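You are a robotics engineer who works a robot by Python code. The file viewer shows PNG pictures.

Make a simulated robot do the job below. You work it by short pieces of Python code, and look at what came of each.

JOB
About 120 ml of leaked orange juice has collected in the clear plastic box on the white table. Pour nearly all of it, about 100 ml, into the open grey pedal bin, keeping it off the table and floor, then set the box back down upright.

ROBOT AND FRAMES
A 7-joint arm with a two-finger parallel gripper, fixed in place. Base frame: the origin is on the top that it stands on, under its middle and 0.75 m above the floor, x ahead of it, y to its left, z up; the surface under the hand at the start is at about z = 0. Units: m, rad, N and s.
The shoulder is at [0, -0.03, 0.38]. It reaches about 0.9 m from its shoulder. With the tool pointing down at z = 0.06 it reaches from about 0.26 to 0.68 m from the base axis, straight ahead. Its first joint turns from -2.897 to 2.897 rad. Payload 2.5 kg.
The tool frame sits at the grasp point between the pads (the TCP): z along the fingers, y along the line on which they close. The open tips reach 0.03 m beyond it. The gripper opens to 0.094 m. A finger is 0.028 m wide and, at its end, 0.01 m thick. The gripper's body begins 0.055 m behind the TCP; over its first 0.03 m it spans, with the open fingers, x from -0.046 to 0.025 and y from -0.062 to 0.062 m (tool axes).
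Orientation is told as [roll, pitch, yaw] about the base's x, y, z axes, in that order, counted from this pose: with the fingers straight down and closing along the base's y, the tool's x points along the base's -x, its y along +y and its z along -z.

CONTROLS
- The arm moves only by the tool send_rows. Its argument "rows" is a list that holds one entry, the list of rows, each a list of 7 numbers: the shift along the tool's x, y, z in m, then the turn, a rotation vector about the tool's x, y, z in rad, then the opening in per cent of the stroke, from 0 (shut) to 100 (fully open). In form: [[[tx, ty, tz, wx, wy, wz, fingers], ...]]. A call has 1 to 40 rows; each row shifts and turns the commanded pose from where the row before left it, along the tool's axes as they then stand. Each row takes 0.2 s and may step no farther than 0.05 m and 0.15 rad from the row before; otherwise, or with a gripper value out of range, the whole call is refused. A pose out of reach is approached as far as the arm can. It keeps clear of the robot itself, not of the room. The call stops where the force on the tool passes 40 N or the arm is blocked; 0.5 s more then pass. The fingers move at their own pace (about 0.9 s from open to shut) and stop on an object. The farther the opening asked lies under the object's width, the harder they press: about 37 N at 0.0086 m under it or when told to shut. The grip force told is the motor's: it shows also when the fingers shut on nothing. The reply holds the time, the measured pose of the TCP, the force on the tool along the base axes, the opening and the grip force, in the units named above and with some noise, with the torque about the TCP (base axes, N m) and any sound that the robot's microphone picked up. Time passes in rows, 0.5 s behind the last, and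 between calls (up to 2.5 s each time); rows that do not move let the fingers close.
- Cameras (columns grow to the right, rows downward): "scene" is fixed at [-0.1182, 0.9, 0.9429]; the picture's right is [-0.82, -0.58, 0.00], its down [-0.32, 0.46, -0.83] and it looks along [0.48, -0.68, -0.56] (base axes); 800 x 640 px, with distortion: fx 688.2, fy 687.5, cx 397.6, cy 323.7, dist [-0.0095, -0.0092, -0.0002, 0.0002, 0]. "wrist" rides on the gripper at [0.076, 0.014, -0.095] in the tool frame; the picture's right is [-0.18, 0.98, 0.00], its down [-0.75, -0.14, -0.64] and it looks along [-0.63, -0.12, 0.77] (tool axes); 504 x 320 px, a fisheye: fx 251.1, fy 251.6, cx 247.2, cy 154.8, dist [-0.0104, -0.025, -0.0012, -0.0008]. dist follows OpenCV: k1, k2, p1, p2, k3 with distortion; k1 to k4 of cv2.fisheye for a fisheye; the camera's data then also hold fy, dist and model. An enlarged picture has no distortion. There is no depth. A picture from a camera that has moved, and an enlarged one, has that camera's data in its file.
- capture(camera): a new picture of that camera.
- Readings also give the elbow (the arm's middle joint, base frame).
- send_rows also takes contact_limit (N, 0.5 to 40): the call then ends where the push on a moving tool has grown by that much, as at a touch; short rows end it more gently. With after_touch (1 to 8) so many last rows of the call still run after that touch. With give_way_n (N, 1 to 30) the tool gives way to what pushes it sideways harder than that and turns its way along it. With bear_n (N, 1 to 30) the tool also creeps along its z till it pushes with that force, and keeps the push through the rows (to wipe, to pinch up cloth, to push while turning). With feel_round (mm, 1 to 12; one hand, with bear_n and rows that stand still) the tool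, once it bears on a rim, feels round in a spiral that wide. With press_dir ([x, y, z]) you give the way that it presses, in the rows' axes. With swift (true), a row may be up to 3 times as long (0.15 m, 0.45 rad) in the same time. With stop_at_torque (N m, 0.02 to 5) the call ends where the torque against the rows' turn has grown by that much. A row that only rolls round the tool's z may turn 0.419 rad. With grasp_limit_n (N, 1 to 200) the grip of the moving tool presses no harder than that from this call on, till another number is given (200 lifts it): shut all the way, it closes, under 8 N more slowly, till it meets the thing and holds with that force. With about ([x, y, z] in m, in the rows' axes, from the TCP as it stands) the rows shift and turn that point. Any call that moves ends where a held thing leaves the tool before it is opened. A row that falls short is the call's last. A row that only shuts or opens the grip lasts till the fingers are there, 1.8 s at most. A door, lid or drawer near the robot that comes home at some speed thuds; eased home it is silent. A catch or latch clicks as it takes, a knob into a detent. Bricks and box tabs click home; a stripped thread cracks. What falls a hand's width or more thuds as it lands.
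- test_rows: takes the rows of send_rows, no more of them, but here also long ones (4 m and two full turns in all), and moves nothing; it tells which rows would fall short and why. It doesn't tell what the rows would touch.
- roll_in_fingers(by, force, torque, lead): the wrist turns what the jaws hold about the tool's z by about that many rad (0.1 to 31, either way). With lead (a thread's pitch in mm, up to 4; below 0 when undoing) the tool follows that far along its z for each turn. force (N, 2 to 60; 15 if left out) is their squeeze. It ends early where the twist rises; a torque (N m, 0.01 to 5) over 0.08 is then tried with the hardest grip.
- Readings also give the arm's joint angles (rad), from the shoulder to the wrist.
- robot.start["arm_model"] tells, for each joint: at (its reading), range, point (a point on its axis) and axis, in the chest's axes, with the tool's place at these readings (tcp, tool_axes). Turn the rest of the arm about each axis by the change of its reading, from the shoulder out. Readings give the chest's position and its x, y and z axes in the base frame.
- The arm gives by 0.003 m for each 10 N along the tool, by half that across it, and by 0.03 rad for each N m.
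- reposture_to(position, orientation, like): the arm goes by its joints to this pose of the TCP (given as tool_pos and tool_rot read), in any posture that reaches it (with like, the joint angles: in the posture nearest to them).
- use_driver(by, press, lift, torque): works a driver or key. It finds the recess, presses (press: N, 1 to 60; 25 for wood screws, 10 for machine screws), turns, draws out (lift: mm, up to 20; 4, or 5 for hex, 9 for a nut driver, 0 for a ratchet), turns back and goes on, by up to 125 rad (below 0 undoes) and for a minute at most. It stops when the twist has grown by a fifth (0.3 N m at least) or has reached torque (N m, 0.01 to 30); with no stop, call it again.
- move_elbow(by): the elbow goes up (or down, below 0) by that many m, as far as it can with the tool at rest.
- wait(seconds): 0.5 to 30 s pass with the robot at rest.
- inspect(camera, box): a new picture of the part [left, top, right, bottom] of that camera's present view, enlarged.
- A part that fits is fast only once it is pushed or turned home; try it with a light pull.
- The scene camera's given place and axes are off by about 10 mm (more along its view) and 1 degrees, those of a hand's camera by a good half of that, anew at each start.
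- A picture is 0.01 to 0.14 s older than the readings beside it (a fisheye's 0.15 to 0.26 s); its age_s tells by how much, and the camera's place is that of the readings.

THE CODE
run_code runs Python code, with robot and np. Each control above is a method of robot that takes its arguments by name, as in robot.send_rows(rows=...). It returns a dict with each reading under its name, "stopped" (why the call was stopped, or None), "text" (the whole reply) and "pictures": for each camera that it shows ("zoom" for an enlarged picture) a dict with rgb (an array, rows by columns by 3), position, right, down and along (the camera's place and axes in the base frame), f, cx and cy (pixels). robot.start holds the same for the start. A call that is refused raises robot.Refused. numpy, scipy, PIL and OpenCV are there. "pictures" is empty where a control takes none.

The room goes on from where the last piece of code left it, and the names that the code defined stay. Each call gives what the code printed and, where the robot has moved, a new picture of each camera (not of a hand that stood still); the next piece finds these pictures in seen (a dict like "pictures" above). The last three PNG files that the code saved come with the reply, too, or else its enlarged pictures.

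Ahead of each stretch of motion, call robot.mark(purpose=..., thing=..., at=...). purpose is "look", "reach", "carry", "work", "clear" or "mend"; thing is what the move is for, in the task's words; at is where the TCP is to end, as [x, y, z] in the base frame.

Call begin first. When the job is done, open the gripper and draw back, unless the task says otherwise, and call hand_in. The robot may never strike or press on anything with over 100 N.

Request:
begin()

```text
The code runs in /workdir/runs/start0.
time: 0.0
tool_pos: [0.4532, 0.0084, 0.5882]
tool_rot: [-0.001, 0.0, -0.001]
contact_force: [0.3, 0.2, -1.1]
wrist_torque: [-0.02, 0.01, 0.0]
width: 0.094
gripper_force: 0.1
joint angles: [-0.058, 0.278, 0.037, 1.19, -0.01, 1.674, 0.093]
elbow: [0.1324, -0.0216, 0.7271]
chest position: [0.0012, -0.0003, 0.3794]
chest axes: [[1.0, -0.0004, 0.0], [0.0004, 1.0, 0.0], [0.0, 0.0, 1.0]]
at 0 s; pictures: scene, wrist
```

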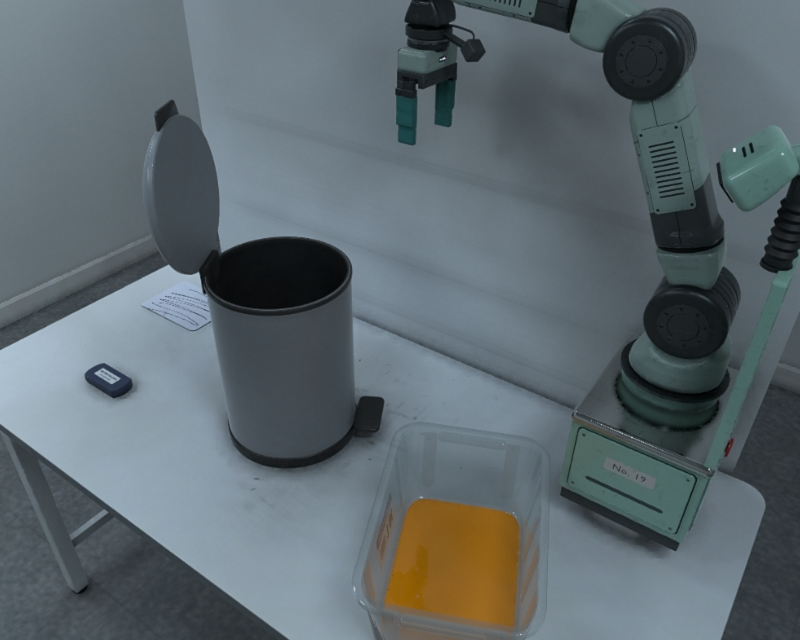

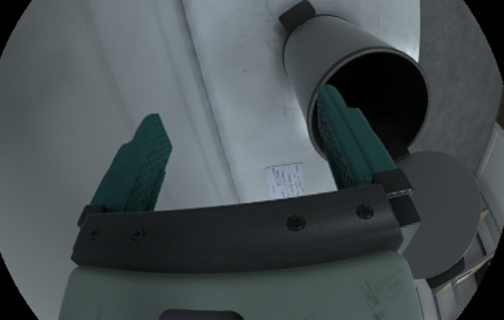

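```python
print(robot.start.keys())
print(robot.start['arm_model'])
for k,v in robot.start['pictures'].items():
    print(k,{a:b for a,b in v.items() if a!='rgb'})
from PIL import Image
r=robot.inspect(camera='scene',box=[330,400,580,640]); z1=r['pictures']['zoom']; print(r['text']); print({a:b for a,b in z1.items() if a!='rgb'}, z1['rgb'].shape)
Image.fromarray(z1['rgb']).save('z1.png')
r=robot.inspect(camera='scene',box=[130,200,410,480]); z2=r['pictures']['zoom']; print({a:b for a,b in z2.items() if a!='rgb'}, z2['rgb'].shape)
Image.fromarray(z2['rgb']).save('z2.png')
r=robot.inspect(camera='scene',box=[530,310,790,570]); z3=r['pictures']['zoom']
Image.fromarray(z3['rgb']).save('z3.png')
```

```text
dict_keys(['stopped', 'text', 'time', 'tool_pos', 'tool_rot', 'contact_force', 'wrist_torque', 'width', 'gripper_force', 'joint angles', 'elbow', 'chest position', 'chest axes', 'pictures', 'arm_model'])
{'at': [-0.05742, 0.27698, 0.03683, 1.19031, -0.01012, 1.67464, 0.09233], 'range': [[-2.86234, 2.86234], [-1.46608, 2.05949], [-2.56563, 2.56563], [0.03491, 2.56563], [-2.86234, 2.86234], [-2.00713, 2.00713], [-3.00197, 3.00197]], 'point': [[0.0, -0.03, -0.11], [0.0, -0.03, 0.0], [0.0299, -0.0283, 0.1055], [0.1355, -0.0208, 0.3416], [0.2345, -0.0121, 0.3894], [0.4529, 0.0081, 0.4123], [0.4529, 0.0081, 0.3423]], 'axis': [[0.0, 0.0, -1.0], [-0.0575, 0.9983, 0.0], [0.273, 0.0157, 0.9619], [-0.0928, 0.9956, 0.0101], [0.9904, 0.0913, 0.1036], [-0.0918, 0.9958, 0.0], [-0.0001, 0.0, -1.0]], 'slides': [False, False, False, False, False, False, False], 'tcp': [0.4529, 0.0081, 0.2073], 'tool_axes': [[-1.0, 0.0005, 0.0001], [0.0005, 1.0, 0.0], [-0.0001, 0.0, -1.0]]}
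scene {'position': array([-0.1182,  0.9   ,  0.9429]), 'right': array([-0.8175, -0.5759,  0.    ]), 'down': array([-0.3228,  0.4583, -0.8281]), 'along': array([ 0.4769, -0.677 , -0.5606]), 'f': 688.2, 'cx': 397.6, 'cy': 323.7, 'fy': 687.5, 'dist': array([-0.0095, -0.0092, -0.0002,  0.0002,  0.    ]), 'model': 'radial', 'age_s': 0.087}
wrist {'position': array([0.3771, 0.0225, 0.6833]), 'right': array([ 1.857e-01,  9.826e-01, -3.000e-04]), 'down': array([ 0.7534, -0.1421,  0.6421]), 'along': array([ 0.6309, -0.1195, -0.7666]), 'f': 251.1, 'cx': 247.2, 'cy': 154.8, 'fy': 251.6, 'dist': array([-0.0104, -0.025 , -0.0012, -0.0008]), 'model': 'fisheye', 'age_s': 0.21}
2.65 times; it has an f, cx and cy of its own
{'position': array([-0.1182,  0.9   ,  0.9429]), 'right': array([-0.8175, -0.5759,  0.    ]), 'down': array([-0.3228,  0.4583, -0.8281]), 'along': array([ 0.4769, -0.677 , -0.5606]), 'f': 1824.9, 'cx': 247.2, 'cy': -202.7, 'age_s': 0.087} (640, 800, 3)
{'position': array([-0.1182,  0.9   ,  0.9429]), 'right': array([-0.8175, -0.5759,  0.    ]), 'down': array([-0.3228,  0.4583, -0.8281]), 'along': array([ 0.4769, -0.677 , -0.5606]), 'f': 1567.4, 'cx': 691.3, 'cy': 282.5, 'age_s': 0.087} (640, 800, 3)
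at 0 s; pictures: z1.png, z2.png, z3.png
```

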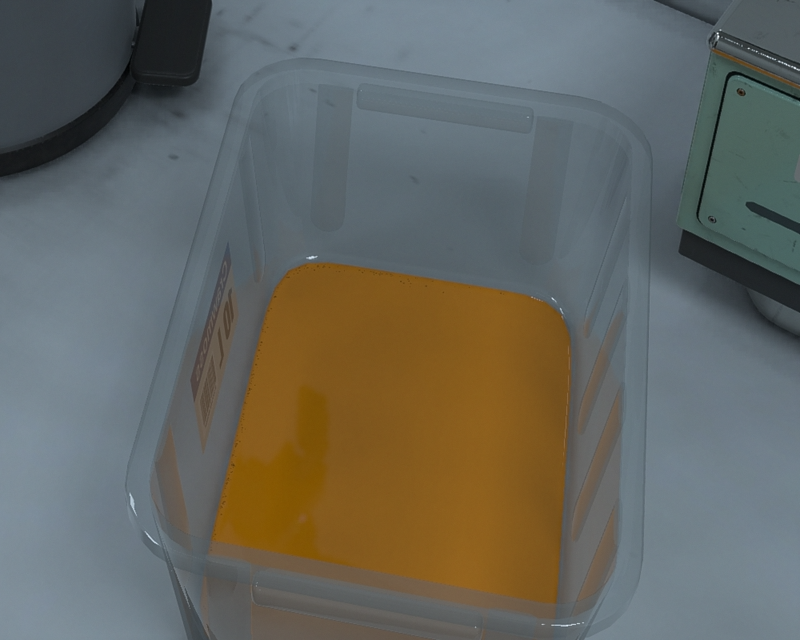

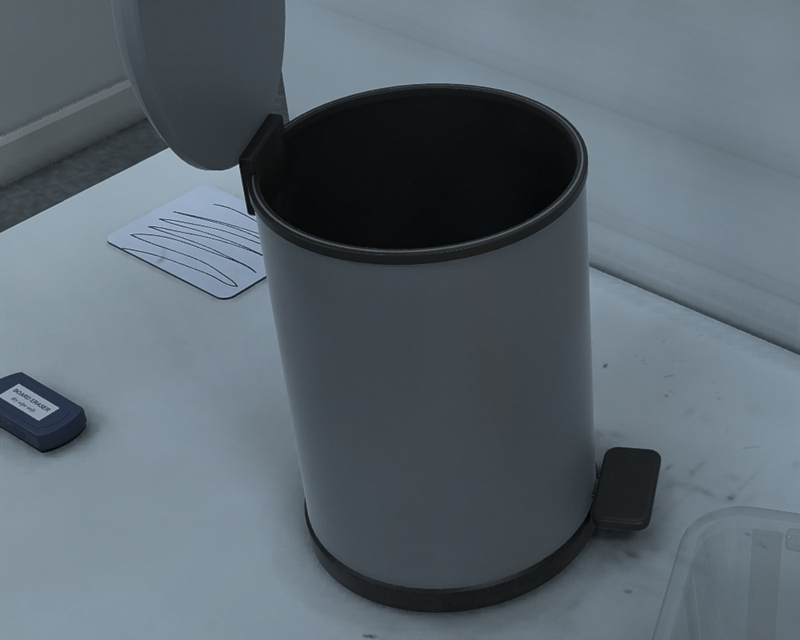

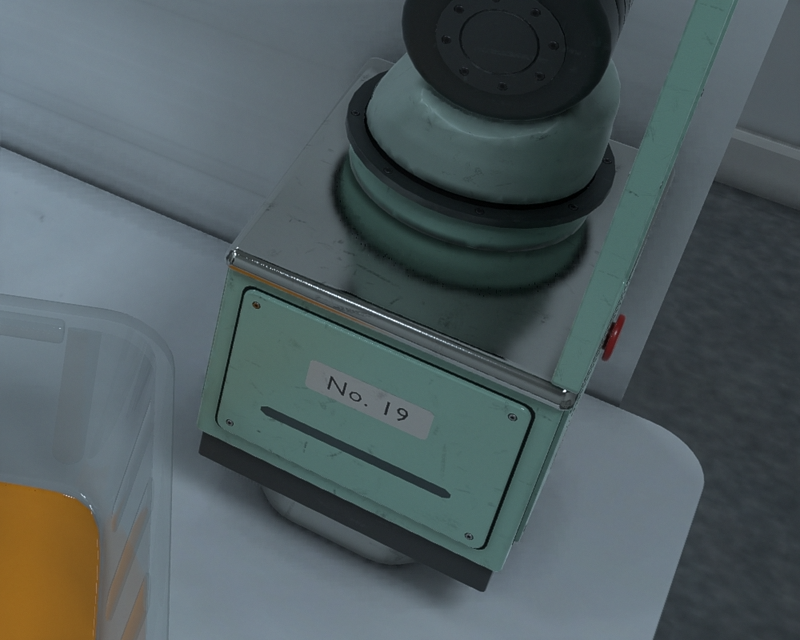

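```python
import cv2
from scipy.spatial.transform import Rotation as Rot
from scipy.optimize import least_squares
np.set_printoptions(precision=4,suppress=True,linewidth=150)
def ray(c,u,v):
    fx=c['f']; fy=c.get('fy',fx)
    K=np.array([[fx,0,c['cx']],[0,fy,c['cy']],[0,0,1.]])
    p=np.array([[[u,v]]],float)
    if c.get('model')=='fisheye': q=cv2.fisheye.undistortPoints(p,K,np.array(c['dist'],float))[0,0]
    elif c.get('model')=='radial': q=cv2.undistortPoints(p,K,np.array(c['dist'],float))[0,0]
    else: q=[(u-c['cx'])/fx,(v-c['cy'])/fy]
    d=q[0]*np.array(c['right'])+q[1]*np.array(c['down'])+np.array(c['along'])
    return d/np.linalg.norm(d)
def onz(c,u,v,z):
    d=ray(c,u,v); o=np.array(c['position']); return o+d*(z-o[2])/d[2]
def proj(c,P):
    P=np.atleast_2d(np.array(P,float))-np.array(c['position'])
    Q=np.stack([P@np.array(c['right']),P@np.array(c['down']),P@np.array(c['along'])],1)
    fx=c['f']; fy=c.get('fy',fx)
    if c.get('model')=='fisheye':
        r=np.hypot(Q[:,0],Q[:,1]); th=np.arctan2(r,Q[:,2]); k=c['dist']
        td=th*(1+k[0]*th**2+k[1]*th**4+k[2]*th**6+k[3]*th**8)
        s=td/np.maximum(r,1e-9)
        return np.stack([fx*Q[:,0]*s+c['cx'],fy*Q[:,1]*s+c['cy']],1)
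    x=Q[:,0]/Q[:,2]; y=Q[:,1]/Q[:,2]
    if c.get('model')=='radial':
        k1,k2,p1,p2,k3=c['dist']; r2=x*x+y*y; s=1+k1*r2+k2*r2*r2
        x,y=x*s+2*p1*x*y+p2*(r2+2*x*x),y*s+p1*(r2+2*y*y)+2*p2*x*y
    return np.stack([fx*x+c['cx'],fy*y+c['cy']],1)
S0=robot.start['pictures']['scene']; W0=robot.start['pictures']['wrist']
print('finger tips proj',proj(S0,[[0.4532,0.0084+0.052,0.5582],[0.4532,0.0084-0.052,0.5582]]))
# juice outline
for p in [(315,264),(530,295),(273,295),(213,540),(570,340),(557,600)]:
    print(p,onz(z1,*p,0.005))
# bin bottom
B=np.array([onz(z2,*p,0.0) for p in [(311,540),(335,580),(380,603),(440,611),(500,601),(550,577),(588,540)]])
def fitc(B):
    f=lambda x: np.hypot(B[:,0]-x[0],B[:,1]-x[1])-x[2]
    s=least_squares(f,[B[:,0].mean(),B[:,1].mean(),0.1]); return s.x, np.abs(s.fun).max()
print(fitc(B))
for h in [0.24,0.26,0.28,0.3,0.32]:
    B=np.array([onz(z2,*p,h) for p in [(290,120),(350,95),(440,83),(520,95),(570,122),(588,160),(560,208),(500,238),(400,252),(310,238),(262,206)]])
    print(h,fitc(B))
for h in [0.12,0.14,0.16,0.18]:
    print(h,[onz(z1,*p,h)[:2] for p in [(310,58),(585,96),(236,95),(127,480),(652,160),(643,560),(200,572),(560,632)]])
def enh(im,lo=None,hi=None):
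    a=im.astype(float); lo=np.percentile(a,1) if lo is None else lo; hi=np.percentile(a,99.7) if hi is None else hi
    return np.clip((a-lo)/(hi-lo)*255,0,255).astype(np.uint8)
zs=[]
for i,b in enumerate([[340,530,470,640],[450,530,580,640],[380,405,560,520]]):
    z=robot.inspect(camera='scene',box=b)['pictures']['zoom']; zs.append(z)
    Image.fromarray(enh(z['rgb'],40,160)).save(f'a{i}.png')
```

```text
finger tips proj [[408.289  160.6622]
 [444.1741 141.8117]]
(315, 264) [0.3238 0.1943 0.005 ]
(530, 295) [0.1945 0.1353 0.005 ]
(273, 295) [0.3318 0.232  0.005 ]
(213, 540) [0.2588 0.3988 0.005 ]
(570, 340) [0.1565 0.1531 0.005 ]
(557, 600) [0.0807 0.3187 0.005 ]
(array([0.652 , 0.1703, 0.1274]), np.float64(0.0007570901563265786))
0.24 (array([0.7932, 0.0309, 0.1523]), np.float64(0.003772911774226423))
0.26 (array([0.7672, 0.0556, 0.148 ]), np.float64(0.0036655590396016124))
0.28 (array([0.7413, 0.0803, 0.1437]), np.float64(0.003558206306151279))
0.3 (array([0.7154, 0.1051, 0.1393]), np.float64(0.0034508535707783727))
0.32 (array([0.6894, 0.1298, 0.135 ]), np.float64(0.0033435008399931854))
0.12 [array([0.3699, 0.1347]), array([0.2042, 0.0624]), array([0.3896, 0.1918]), array([0.2694, 0.4579]), array([0.1444, 0.0902]), array([0.0313, 0.346 ]), array([0.2075, 0.4782]), array([0.0475, 0.4041])]
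0.14 [array([0.358 , 0.1533]), array([0.1964, 0.0827]), array([0.3772, 0.209 ]), array([0.26  , 0.4686]), array([0.138 , 0.1099]), array([0.0276, 0.3595]), array([0.1996, 0.4884]), array([0.0435, 0.4162])]
0.16 [array([0.3461, 0.1719]), array([0.1885, 0.1031]), array([0.3649, 0.2262]), array([0.2506, 0.4794]), array([0.1316, 0.1295]), array([0.024, 0.373]), array([0.1917, 0.4987]), array([0.0394, 0.4282])]
0.18 [array([0.3343, 0.1905]), array([0.1807, 0.1235]), array([0.3525, 0.2435]), array([0.2412, 0.4901]), array([0.1252, 0.1492]), array([0.0204, 0.3864]), array([0.1837, 0.509 ]), array([0.0354, 0.4403])]
at 0 s; pictures: a0.png, a1.png, a2.png
```

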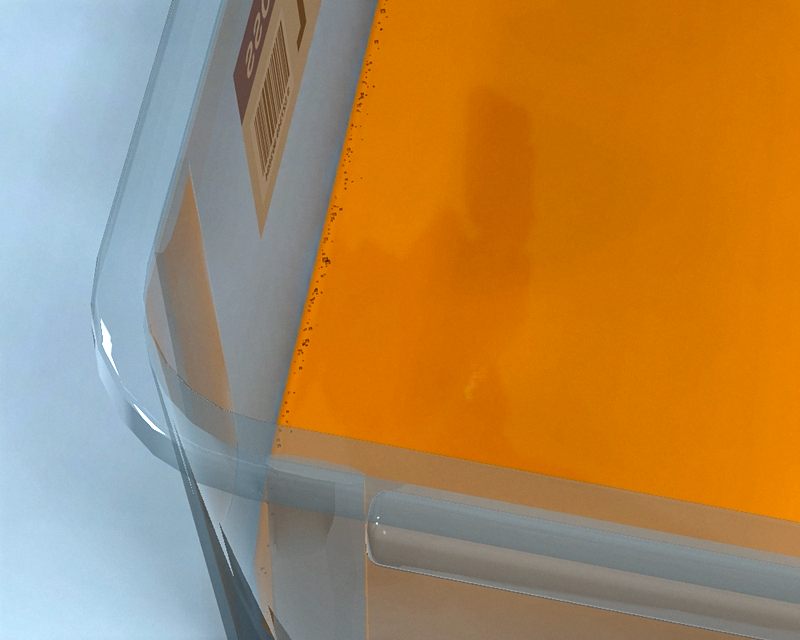

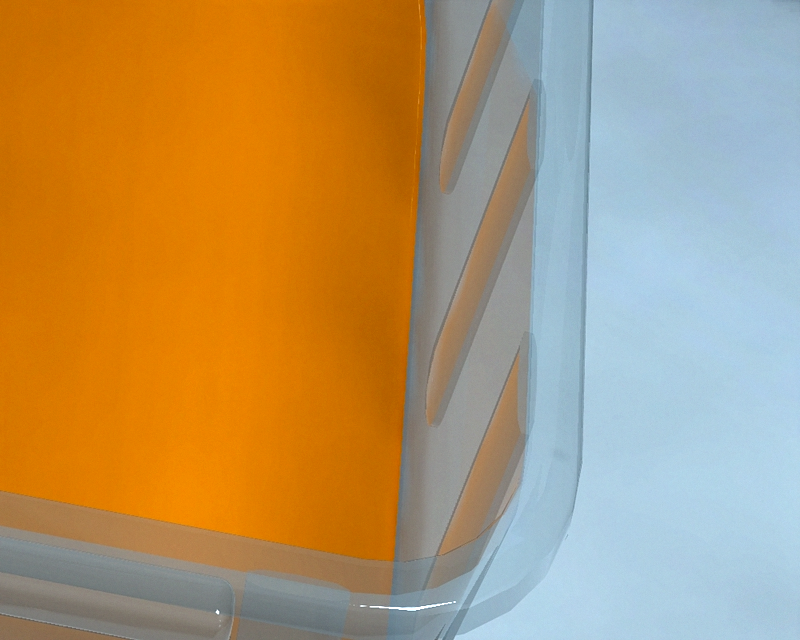

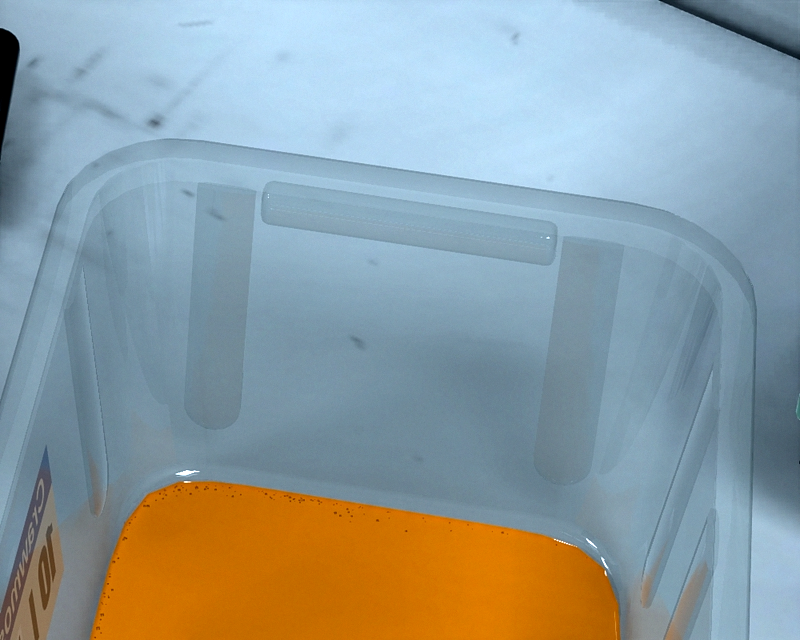

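```python
zg=robot.inspect(camera='scene',box=[340,0,530,155])['pictures']['zoom']; Image.fromarray(enh(zg['rgb'])).save('a0.png')
zw=robot.inspect(camera='wrist',box=[250,0,450,200])['pictures']['zoom']; Image.fromarray(enh(zw['rgb'])).save('a1.png')
zp=robot.inspect(camera='scene',box=[120,255,240,345])['pictures']['zoom']; Image.fromarray(enh(zp['rgb'])).save('a2.png')
for z in (zg,zw,zp): print({a:b for a,b in z.items() if a!='rgb'}, z['rgb'].shape)
```

```text
{'position': array([-0.1182,  0.9   ,  0.9429]), 'right': array([-0.8175, -0.5759,  0.    ]), 'down': array([-0.3228,  0.4583, -0.8281]), 'along': array([ 0.4769, -0.677 , -0.5606]), 'f': 2824.4, 'cx': 246.1, 'cy': 1333.3, 'age_s': 0.087} (640, 800, 3)
{'position': array([0.3771, 0.0225, 0.6833]), 'right': array([ 0.1857,  0.9826, -0.0003]), 'down': array([ 0.7534, -0.1421,  0.6421]), 'along': array([ 0.6309, -0.1195, -0.7666]), 'f': 353.2, 'cx': -4.2, 'cy': 402.1, 'age_s': 0.21} (504, 504, 3)
{'position': array([-0.1182,  0.9   ,  0.9429]), 'right': array([-0.8175, -0.5759,  0.    ]), 'down': array([-0.3228,  0.4583, -0.8281]), 'along': array([ 0.4769, -0.677 , -0.5606]), 'f': 4566.9, 'cx': 1846.1, 'cy': 477.4, 'age_s': 0.087} (640, 800, 3)
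at 0 s; pictures: a0.png, a1.png, a2.png
```

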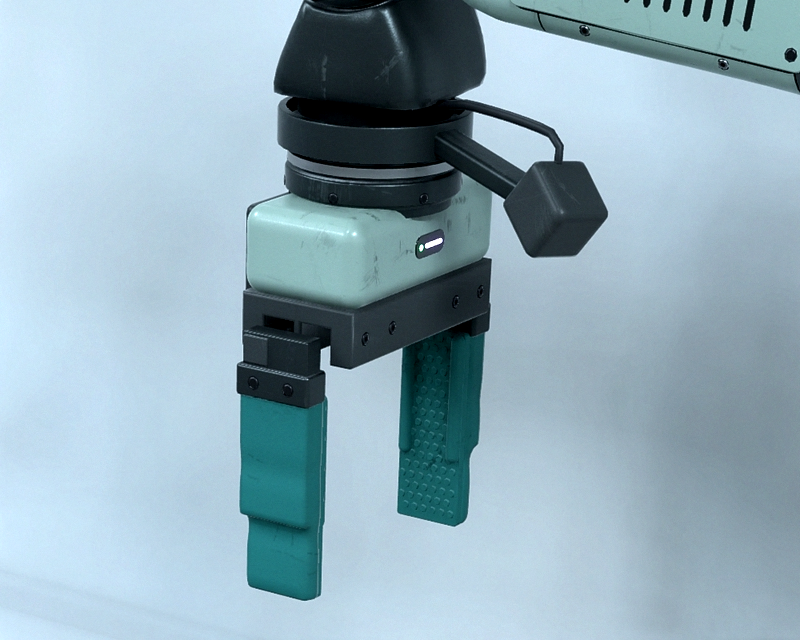

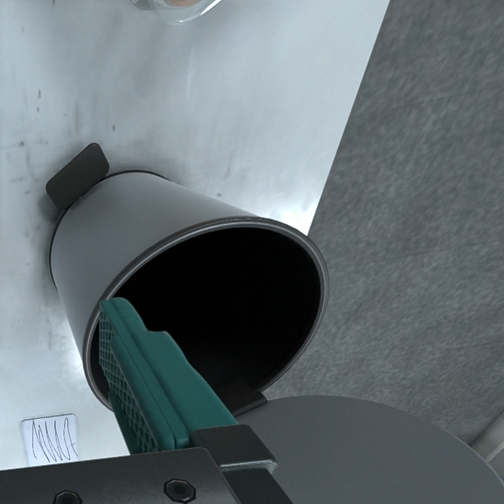

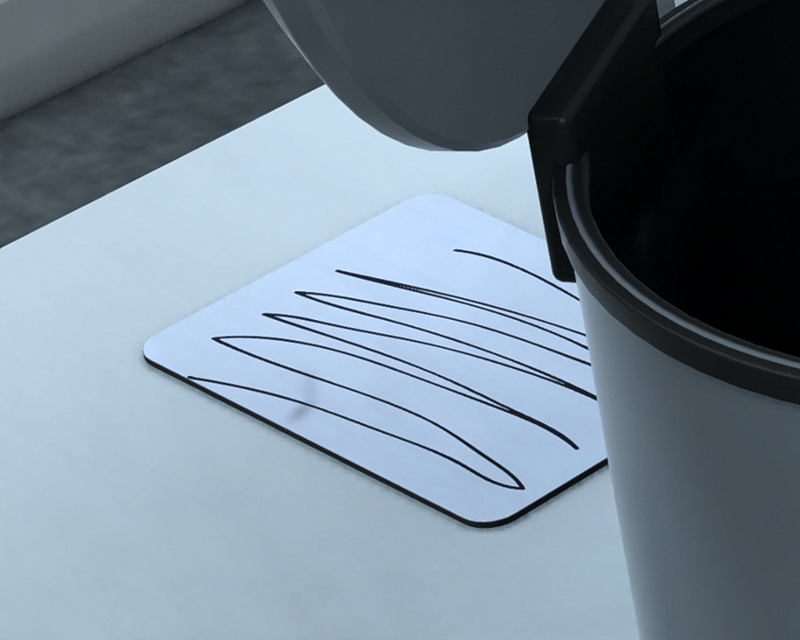

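```python
Image.fromarray(cv2.resize(enh(S0['rgb']),None,fx=2,fy=2,interpolation=cv2.INTER_CUBIC)).save('a0.png')
Image.fromarray(cv2.resize(enh(W0['rgb']),None,fx=3,fy=3,interpolation=cv2.INTER_CUBIC)).save('a1.png')
Image.fromarray(cv2.resize(enh(zw['rgb']),None,fx=2,fy=2,interpolation=cv2.INTER_CUBIC)).save('a2.png')
```

```text
at 0 s; pictures: a0.png, a1.png, a2.png
```

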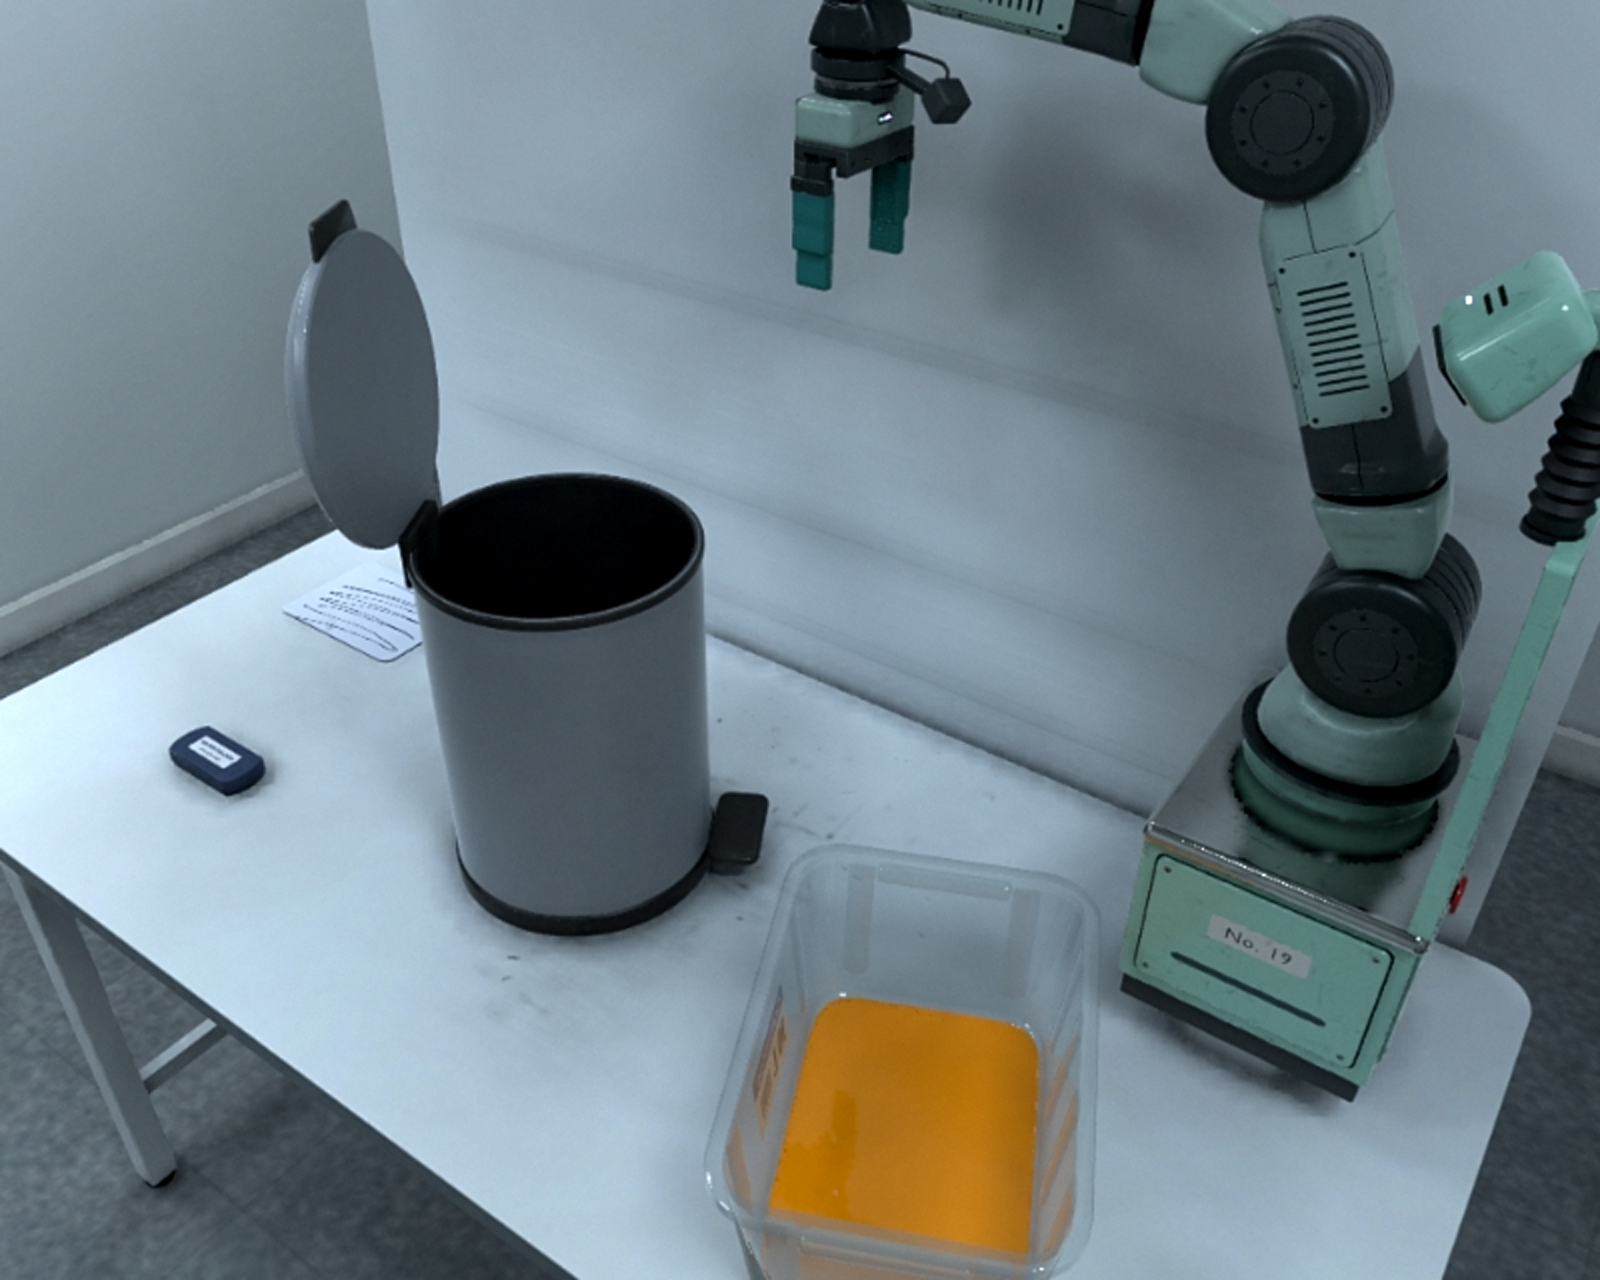

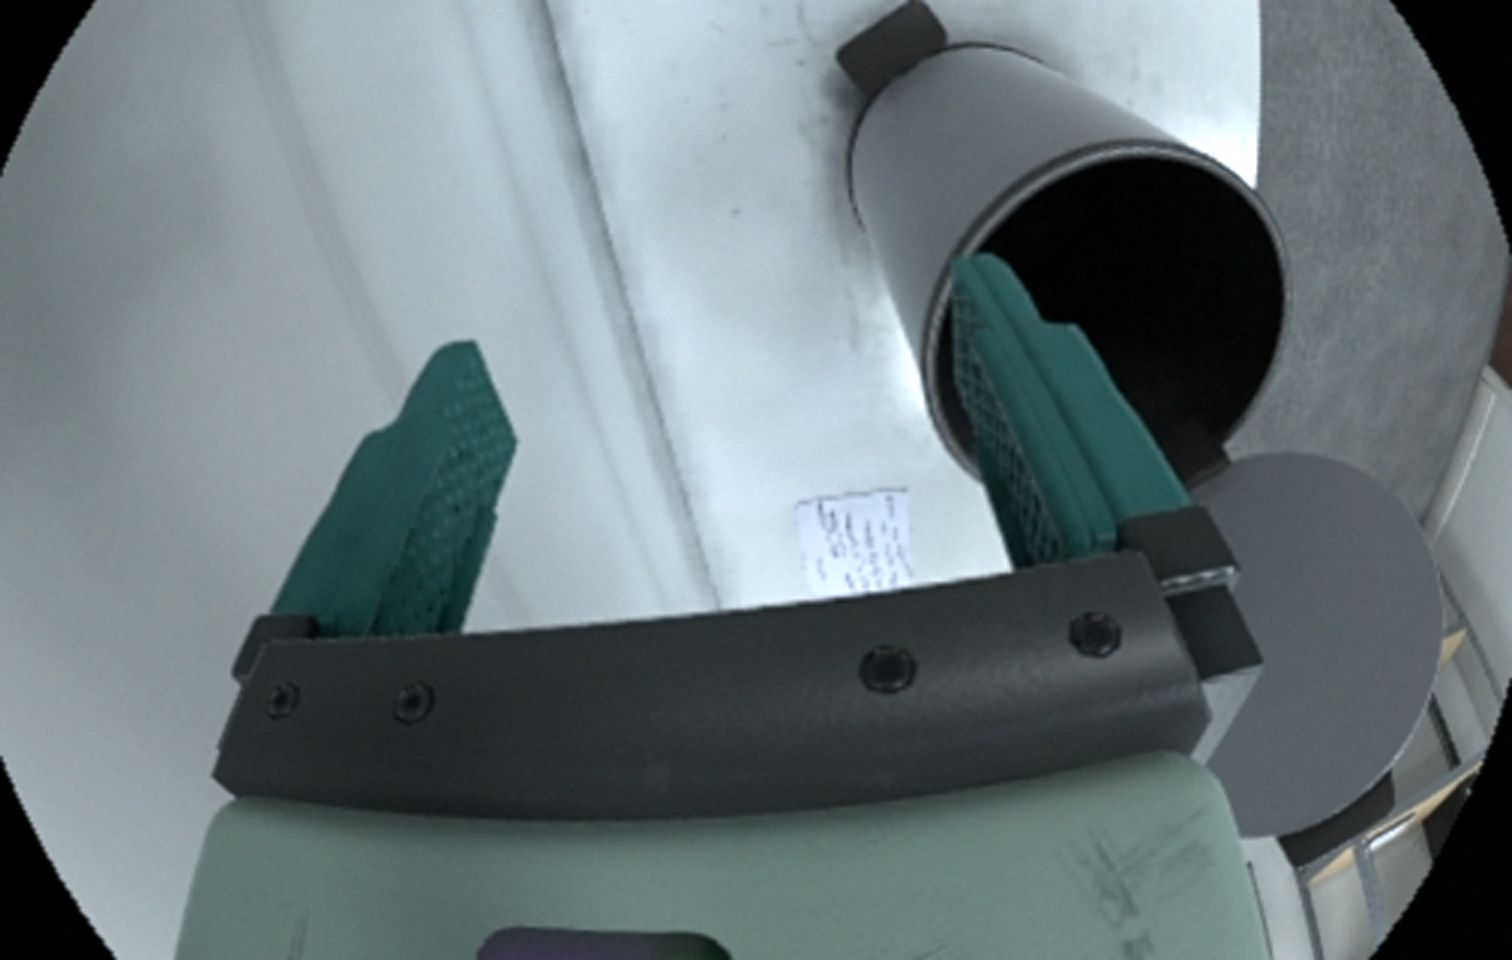

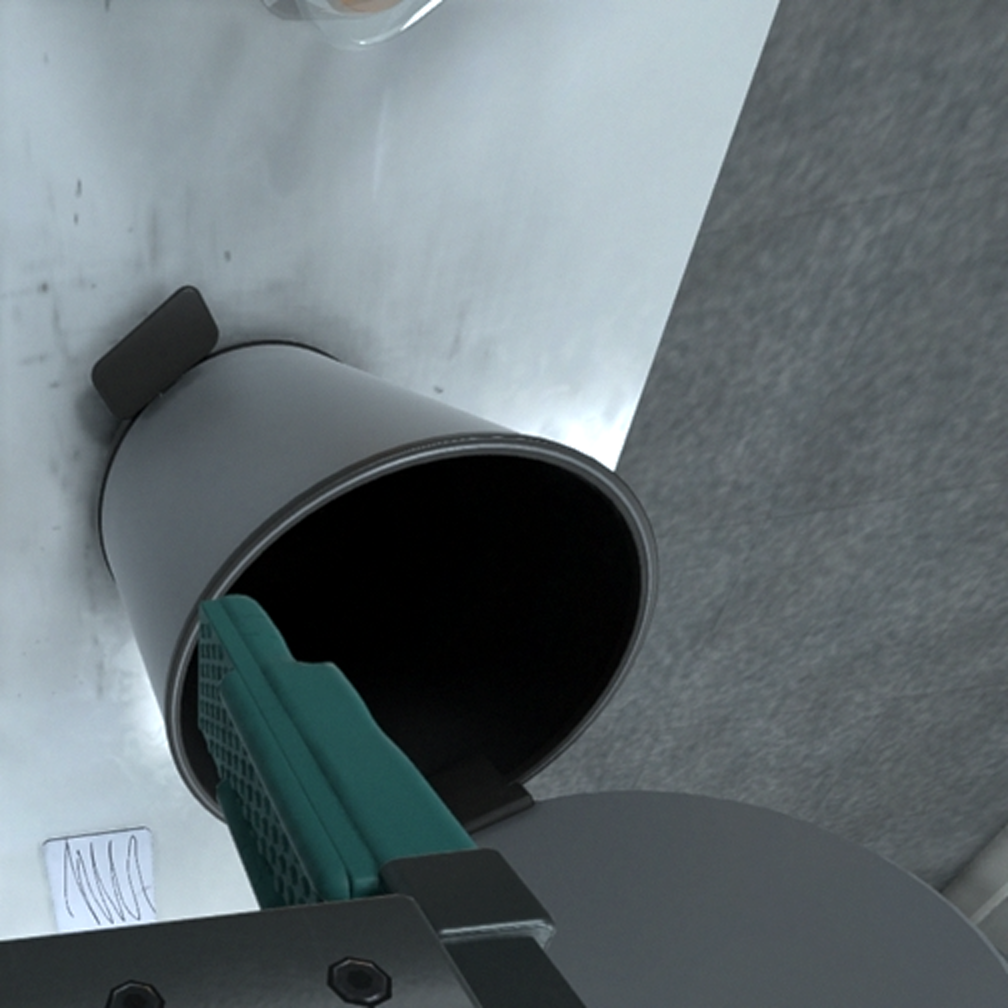

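```python
def toolR(rpy): return Rot.from_euler('xyz',rpy).as_matrix()@np.diag([-1,1,-1.])
def corrS(c,x):
    R=Rot.from_rotvec(x[:3]).as_matrix(); d=dict(c)
    for k in ('right','down','along'): d[k]=R@np.array(c[k])
    d['position']=np.array(c['position'])+x[3:6]; return d
def corrW(c,x):
    A=np.stack([c['right'],c['down'],c['along']],1); A2=A@Rot.from_rotvec(x[:3]).as_matrix(); d=dict(c)
    d['right'],d['down'],d['along']=A2.T; d['position']=np.array(c['position'])+A@x[3:6]; return d
s2=lambda u,v:((u+.5)/2-.5,(v+.5)/2-.5)
s3=lambda u,v:((u+.5)/3-.5,(v+.5)/3-.5)
T0=np.array([0.4531,0.0083,0.5880])
def lineres(c,uv,P,D):
    d=ray(c,*uv); n=np.cross(np.array(P)-c['position'],D); n/=np.linalg.norm(n); return d@n
def circres(c,uv,cx,cy,r,z):
    t=np.linspace(0,2*np.pi,3000); P=np.stack([cx+r*np.cos(t),cy+r*np.sin(t),z+0*t],1)-c['position']; P/=np.linalg.norm(P,axis=1)[:,None]
    d=ray(c,*uv); i=np.argmax(P@d); tt=P[(i+1)%2999]-P[i-1 if i else -2]; n=np.cross(P[i],tt); return d@n/np.linalg.norm(n)
marks=[((S0,s2(513,957)),(zw,s2(438,389))),((z1,(174,157)),(zw,s2(227,256))),((zs[2],(155,121)),(zw,s2(43,287))),((S0,s2(720,720)),(W0,s3(735,211))),((zs[2],(357,342)),(zw,s2(78,187))),((zp,(523,488)),(zw,s2(133,836)))]
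def res0(x,verbose=False):
    xs,xw=x[:6],x[6:12]; bx,by,rb,ri,h=x[12:17]; yf,xf,xn,yb=x[17:21]; ro=x[21]
    S=lambda c:corrS(c,xs); W=lambda c:corrW(c,xw); out={}
    out['prior']=np.r_[xs[:3]/0.0175,xs[3:]/0.012,xw[:3]/0.01,xw[3:]/0.006]
    r=[]
    for P,uv in [((0.014,-0.047,-0.03),(397,513)),((-0.014,-0.047,-0.03),(457,527)),((0.014,0.057,-0.03),(246,589)),((-0.014,0.057,-0.03),(311,604))]:
        r+=list((proj(S(zg),T0+P)[0]-uv)/3)
    out['tipsS']=r; r=[]
    for P,uv in [((-0.014,-0.047,-0.03),s3(473,340)),((0.014,-0.047,-0.03),s3(518,440)),((-0.014,0.047,-0.03),s3(952,260))]:
        r+=list((proj(W(W0),T0+P)[0]-uv)/1.5)
    out['tipsW']=r; r=[]
    for i,((c1,u1),(c2,u2)) in enumerate(marks):
        z=0.003 if i==5 else 0
        r+=list((onz(S(c1),*u1,z)-onz(W(c2),*u2,z))[:2]/0.003)
    out['marks']=r; r=[]
    for uv in [(0,851),(578,1279)]: r.append(lineres(S(S0),s2(*uv),(0,yf,0),(1,0,0))/0.0015)
    for uv in [(779,0),(616,468)]: r.append(lineres(W(zw),s2(*uv),(0,yf,0),(1,0,0))/0.003)
    for uv in [(0,702),(335,531)]: r.append(lineres(S(S0),s2(*uv),(xf,0,0),(0,1,0))/0.0015)
    for uv in [(1525,1040),(1443,1279)]: r.append(lineres(S(S0),s2(*uv),(xn,0,0),(0,1,0))/0.0015)
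    for uv in [(708,632),(1148,812)]: r.append(lineres(S(S0),s2(*uv),(0,yb,0),(1,0,0))/0.002)
    for uv in [(547,0),(628,290),(720,608)]: r.append(lineres(W(W0),s3(*uv),(0,yb,0),(1,0,0))/0.006)
    out['lines']=r; r=[]
    r.append(lineres(S(z3),(499,41),(0,-0.03,0.38),(-0.0575,0.9983,0))/0.002)
    r.append(lineres(S(S0),s2(1281,122),(0.1355,-0.0208,0.7216),(-0.0928,0.9956,0.0101))/0.004)
    out['joints']=r; r=[]
    for uv in [(335,580),(380,603),(440,611),(500,601),(550,577)]: r.append(circres(S(z2),uv,bx,by,rb,0.0)/0.002)
    for uv in [(290,131),(350,102),(440,90),(520,103),(578,160),(500,232),(400,247),(310,233),(260,190)]: r.append(circres(S(z2),uv,bx,by,ri,h)/0.002)
    for uv in [(300,522),(400,470),(500,455),(600,492),(641,580),(605,692),(184,730)]: r.append(circres(W(zw),s2(*uv),bx,by,ri,h)/0.004)
    for uv in [(98,520),(270,340),(115,440)]: r.append(circres(W(zw),s2(*uv),bx,by,rb,0.0)/0.004)
    for uv in [(350,95),(440,83),(520,95),(588,160)]: r.append(circres(S(z2),uv,bx,by,ro,h)/0.002)
    out['bin']=r
    if verbose:
        for k,v in out.items(): print(k,np.round(v,1))
    return np.concatenate([np.array(v) for v in out.values()])
x0=np.r_[np.zeros(12),0.62,0.2,0.12,0.115,0.34,0.55,1.2,-0.2,-0.17,0.125]
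sol=least_squares(res0,x0,diff_step=None,x_scale=0.01,loss='soft_l1'); X0=sol.x; print(X0); _=res0(X0,True)
print('sd',np.sqrt(np.diag(np.linalg.inv(sol.jac.T@sol.jac))))
```

```text
[ 0.0073  0.0156 -0.0002 -0.0077  0.0143 -0.0047  0.0089  0.0029 -0.001   0.005   0.0014 -0.0003  0.6105  0.2091  0.1217  0.1153  0.3453  0.5516
  1.3027 -0.1994 -0.1516  0.1247]
prior [ 0.4  0.9 -0.  -0.6  1.2 -0.4  0.9  0.3 -0.1  0.8  0.2 -0. ]
tipsS [-0.1  0.1 -0.3  0.1  0.7 -0.5 -0.5 -0.2]
tipsW [ 0.2 -0.2  0.5  1.6 -0.4 -0.8]
marks [  4.2  -7.   -0.6   0.   -0.1  -0.1   1.3   0.  -29.6   9.4  -0.3   0.2]
lines [-0.5 -0.1  0.4  0.4  0.  -0.  -0.3  0.2  0.3  1.7 -1.  -1.   0.4]
joints [0.6 0.5]
bin [ 0.8  0.1 -0.2 -0.4 -0.3 -0.2 -0.2 -0.3 -0.3  0.8  0.2 -0.7 -0.4  0.2  0.2  0.2  0.1 -0.3  0.   0.4 -0.3  0.2 -0.1 -0.   0.1  0.1 -0.1 -0.1]
sd [0.0041 0.0049 0.0038 0.0051 0.0049 0.0043 0.0052 0.0044 0.0045 0.001  0.0011 0.0016 0.0023 0.002  0.0017 0.0009 0.0015 0.0034 0.0097 0.0037 0.0044
 0.0023]
at 0 s; pictures: none, as the robot has not moved
```

```python
marks_all=list(marks)
marks=[marks_all[i] for i in (1,2,3)]+[marks_all[1],marks_all[2],marks_all[5]]
sol=least_squares(res0,X0,x_scale=0.01,loss='soft_l1'); X0=sol.x; print(X0)
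XS=X0[:6].copy(); XW=X0[6:12].copy()
zb=robot.inspect(camera='scene',box=[345,415,560,640])['pictures']['zoom']
Image.fromarray(cv2.resize(enh(zb['rgb'],40,150),None,fx=2,fy=2,interpolation=cv2.INTER_CUBIC)).save('a0.png')
zc=robot.inspect(camera='scene',box=[345,560,425,640])['pictures']['zoom']
Image.fromarray(enh(zc['rgb'],40,150)).save('a1.png')
zd=robot.inspect(camera='scene',box=[490,430,580,520])['pictures']['zoom']
Image.fromarray(enh(zd['rgb'],40,130)).save('a2.png')
```

```text
[ 0.0096  0.015  -0.0007 -0.0078  0.0141 -0.0029  0.0085  0.0056 -0.0019  0.0046  0.0015 -0.0006  0.6102  0.2098  0.1214  0.1154  0.346   0.5528
  1.3047 -0.1993 -0.15    0.1245]
at 0 s; pictures: a0.png, a1.png, a2.png
```

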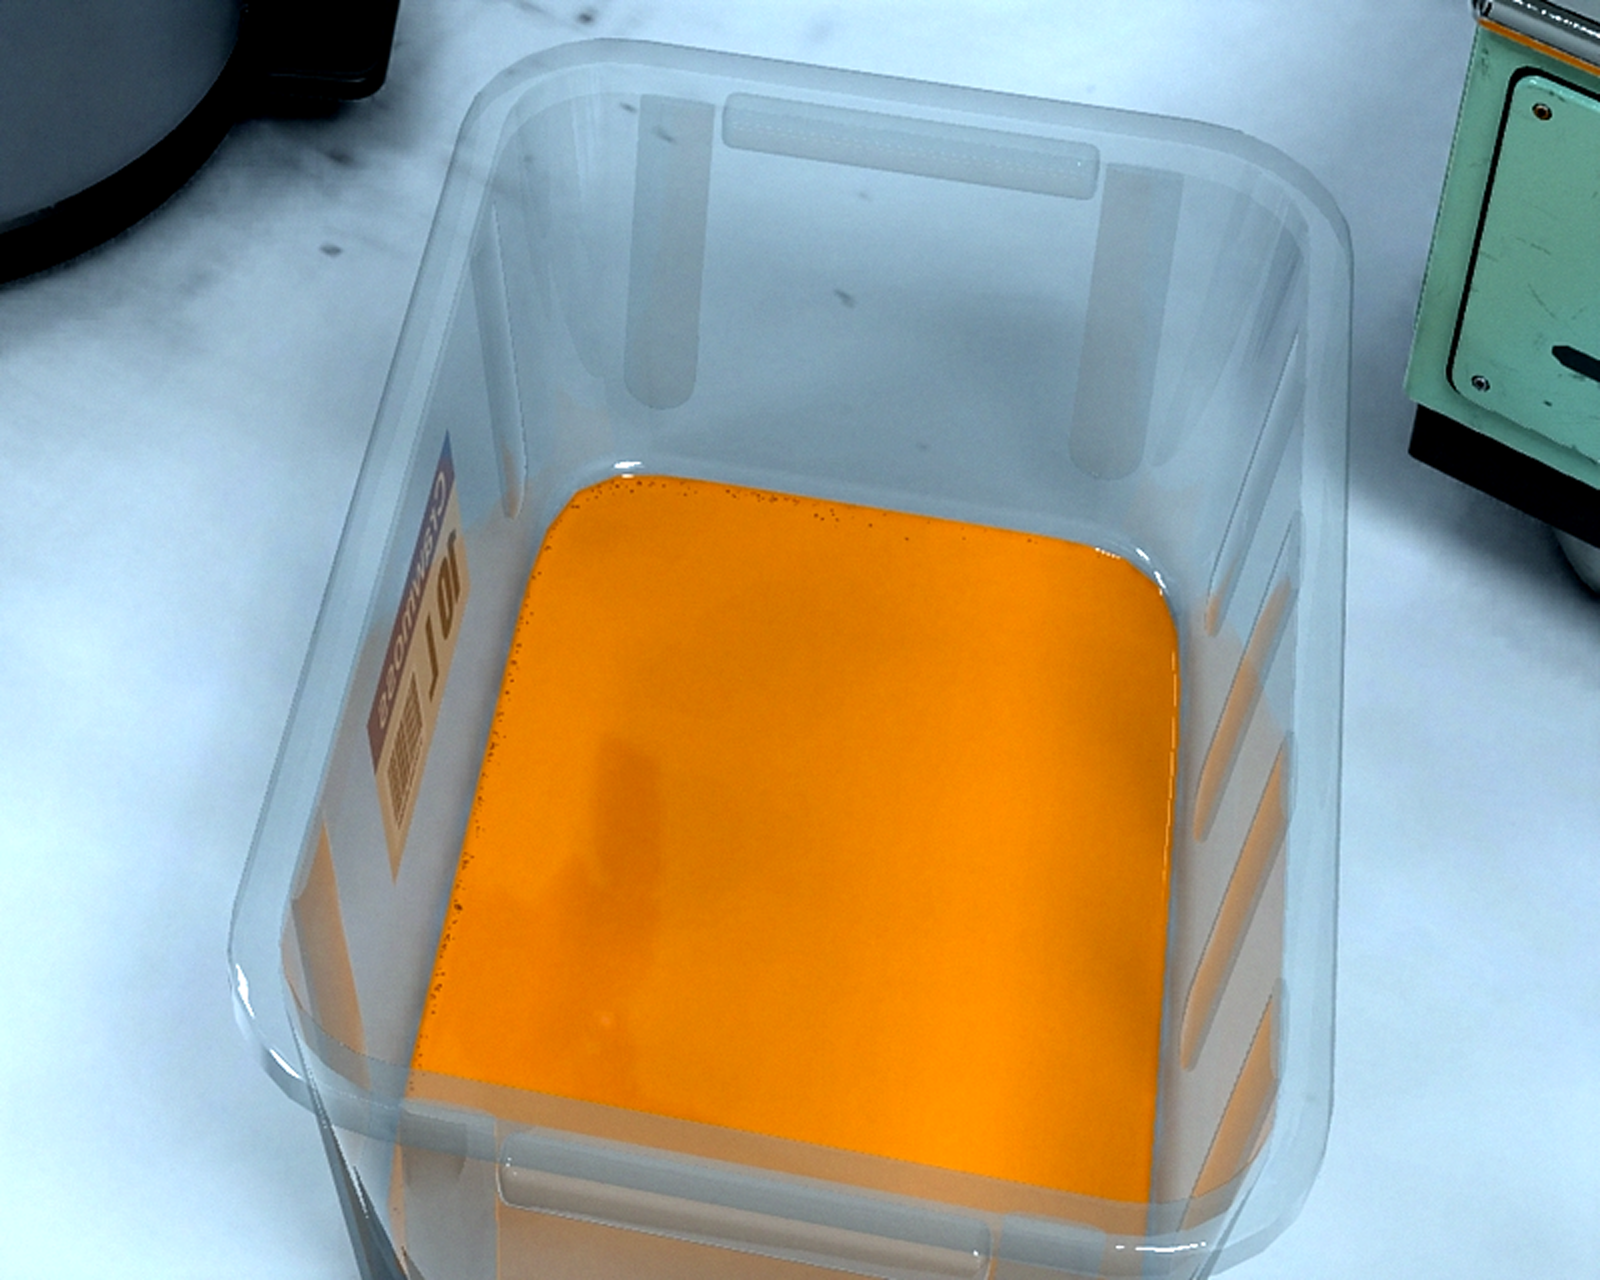

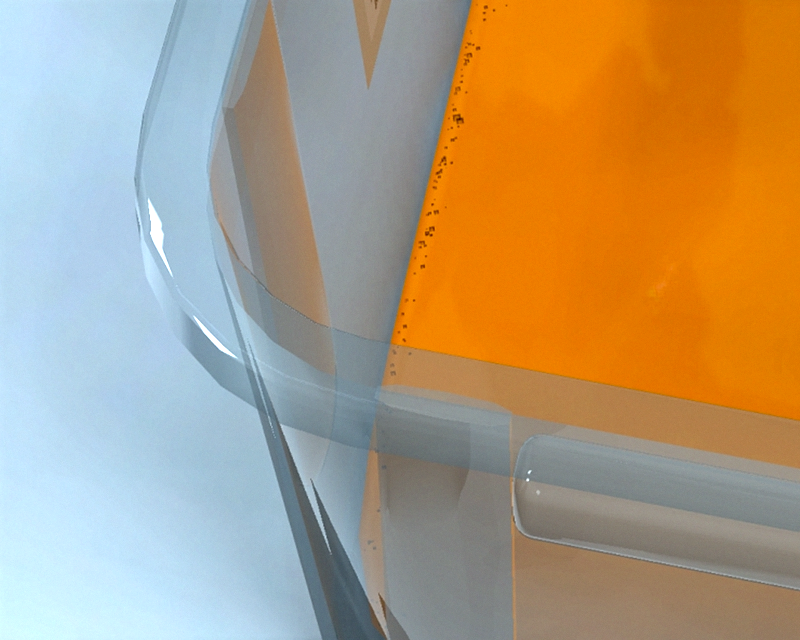

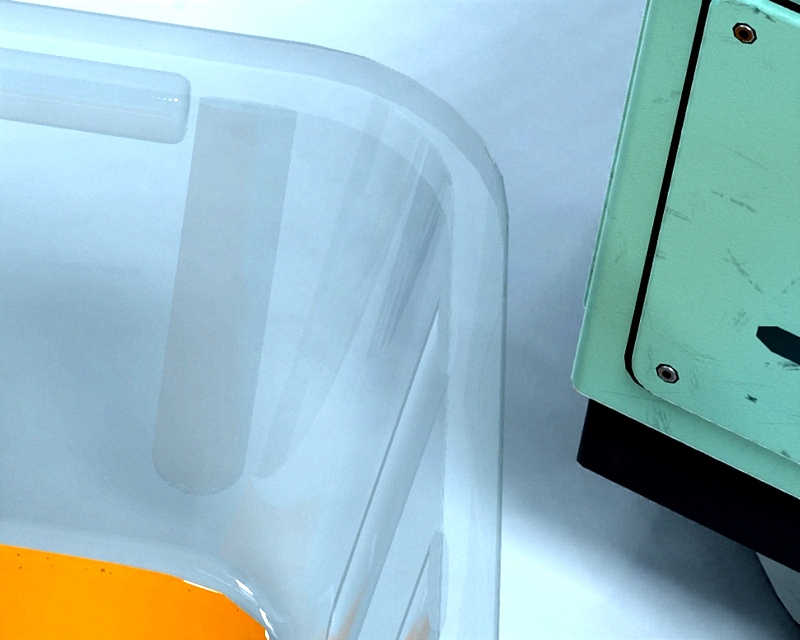

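```python
def sdf(p,c,yaw,a,b,r):
    # u: along the long side, v: across
    u=np.array([np.cos(yaw),np.sin(yaw)]); v=np.array([-u[1],u[0]]); d=np.array(p[:2])-c
    q=np.abs([d@u,d@v])-[a-r,b-r]
    return np.linalg.norm(np.maximum(q,0))+min(q.max(),0)-r
outer=[(233,920),(300,690),(380,410),(455,145),(480,92),(540,52),(610,38),(800,62),(1000,91),(1200,120),(1280,152),(1340,215),(1352,280),(1346,600),(1338,900),(1333,1090),(260,1045),(1215,1240)]
inner=[(420,1070),(800,1137),(1130,1197),(330,1045),(290,900),(1287,900),(1250,1172),(1297,540),(395,520)]
juice=[(415,1065),(470,820),(530,575),(575,497),(650,476),(900,512),(1090,545),(1160,588),(1179,660),(1165,950),(1150,1190)]
def resb(x):
    c=x[:2]; yaw=x[2]; a,b,r,H,fl,aj,bj,rj=x[3:11]; Z=corrS(zb,XS); o=[]
    for uv in outer: o.append(sdf(onz(Z,*s2(*uv),H),c,yaw,a,b,r))
    for uv in inner: o.append(sdf(onz(Z,*s2(*uv),H),c,yaw,a-fl,b-fl,r-fl))
    for uv in juice: o.append(sdf(onz(Z,*s2(*uv),0.006),c,yaw,aj,bj,rj))
    return np.array(o)/0.001
def resb2(x):
    c=x[:2]; yaw=x[2]; a,b,r,H,fl,aj,bj,rj=x[3:11]
    return np.r_[resb(x),[sdf(onz(corrW(zw,XW),*s2(*uv),H),c,yaw,a,b,r)/0.003 for uv in [(360,50),(440,3),(400,36),(325,35)]]]
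for f in (resb,resb2):
    s=least_squares(f,[0.18,0.33,2.0,0.17,0.11,0.04,0.17,0.01,0.14,0.09,0.03],x_scale=0.01); print(s.x, np.round(s.fun,1)); print(np.sqrt(np.diag(np.linalg.inv(s.jac.T@s.jac))))
BX=s.x.copy()
Sc=corrS(S0,XS)
# lid, hinge, robot housing
def tri(c1,u1,c2,u2):
    d1=ray(c1,*u1); d2=ray(c2,*u2); t=np.linalg.lstsq(np.stack([d1,-d2],1),c2['position']-c1['position'],rcond=None)[0]
    p1=c1['position']+t[0]*d1; p2=c2['position']+t[1]*d2; return (p1+p2)/2,np.linalg.norm(p1-p2)
print('hinge end',tri(corrS(zp,XS),(530,118),corrW(zw,XW),s2(533,803)))
print('pedal',tri(corrS(z2,XS),(660,450),corrW(zw,XW),s2(88,375)),tri(corrS(z2,XS),(648,528),corrW(zw,XW),s2(190,282)))
```

```text
[0.1731 0.3235 1.9904 0.175  0.1255 0.0441 0.1491 0.0115 0.1377 0.0964 0.0358] [ 0.3 -0.2 -0.3 -0.1 -0.6 -0.6  0.6  0.9  0.4 -0.  -1.2 -0.7  0.7  0.7  0.2 -0.1  1.1 -1.1 -0.2 -0.7 -0.7  1.3 -0.   0.   1.1 -0.4 -0.4  0.   0.6
 -0.2 -0.3 -0.3  0.4 -0.2  0.5 -0.8  0.2  0.1]
[0.004  0.0083 0.0024 0.0025 0.0018 0.0016 0.011  0.0005 0.0092 0.0004 0.0024]
[0.1731 0.3235 1.9904 0.175  0.1255 0.0441 0.1491 0.0115 0.1377 0.0964 0.0358] [ 0.3 -0.2 -0.3 -0.1 -0.6 -0.6  0.6  0.9  0.4 -0.  -1.2 -0.7  0.7  0.7  0.2 -0.1  1.1 -1.1 -0.2 -0.7 -0.7  1.2 -0.   0.   1.1 -0.4 -0.4  0.   0.6
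 -0.2 -0.3 -0.3  0.4 -0.2  0.5 -0.8  0.2  0.1  0.2 -0.1  0.2 -0.2]
[0.0007 0.0015 0.0024 0.0007 0.0005 0.0015 0.002  0.0005 0.0018 0.0004 0.0024]
hinge end (array([0.7017, 0.2981, 0.3589]), np.float64(0.0016710163609505574))
pedal (array([0.4828, 0.0859, 0.0422]), np.float64(0.0007377718036581689)) (array([0.4375, 0.1657, 0.0377]), np.float64(0.0018313160409155998))
at 0 s; pictures: none, as the robot has not moved
```

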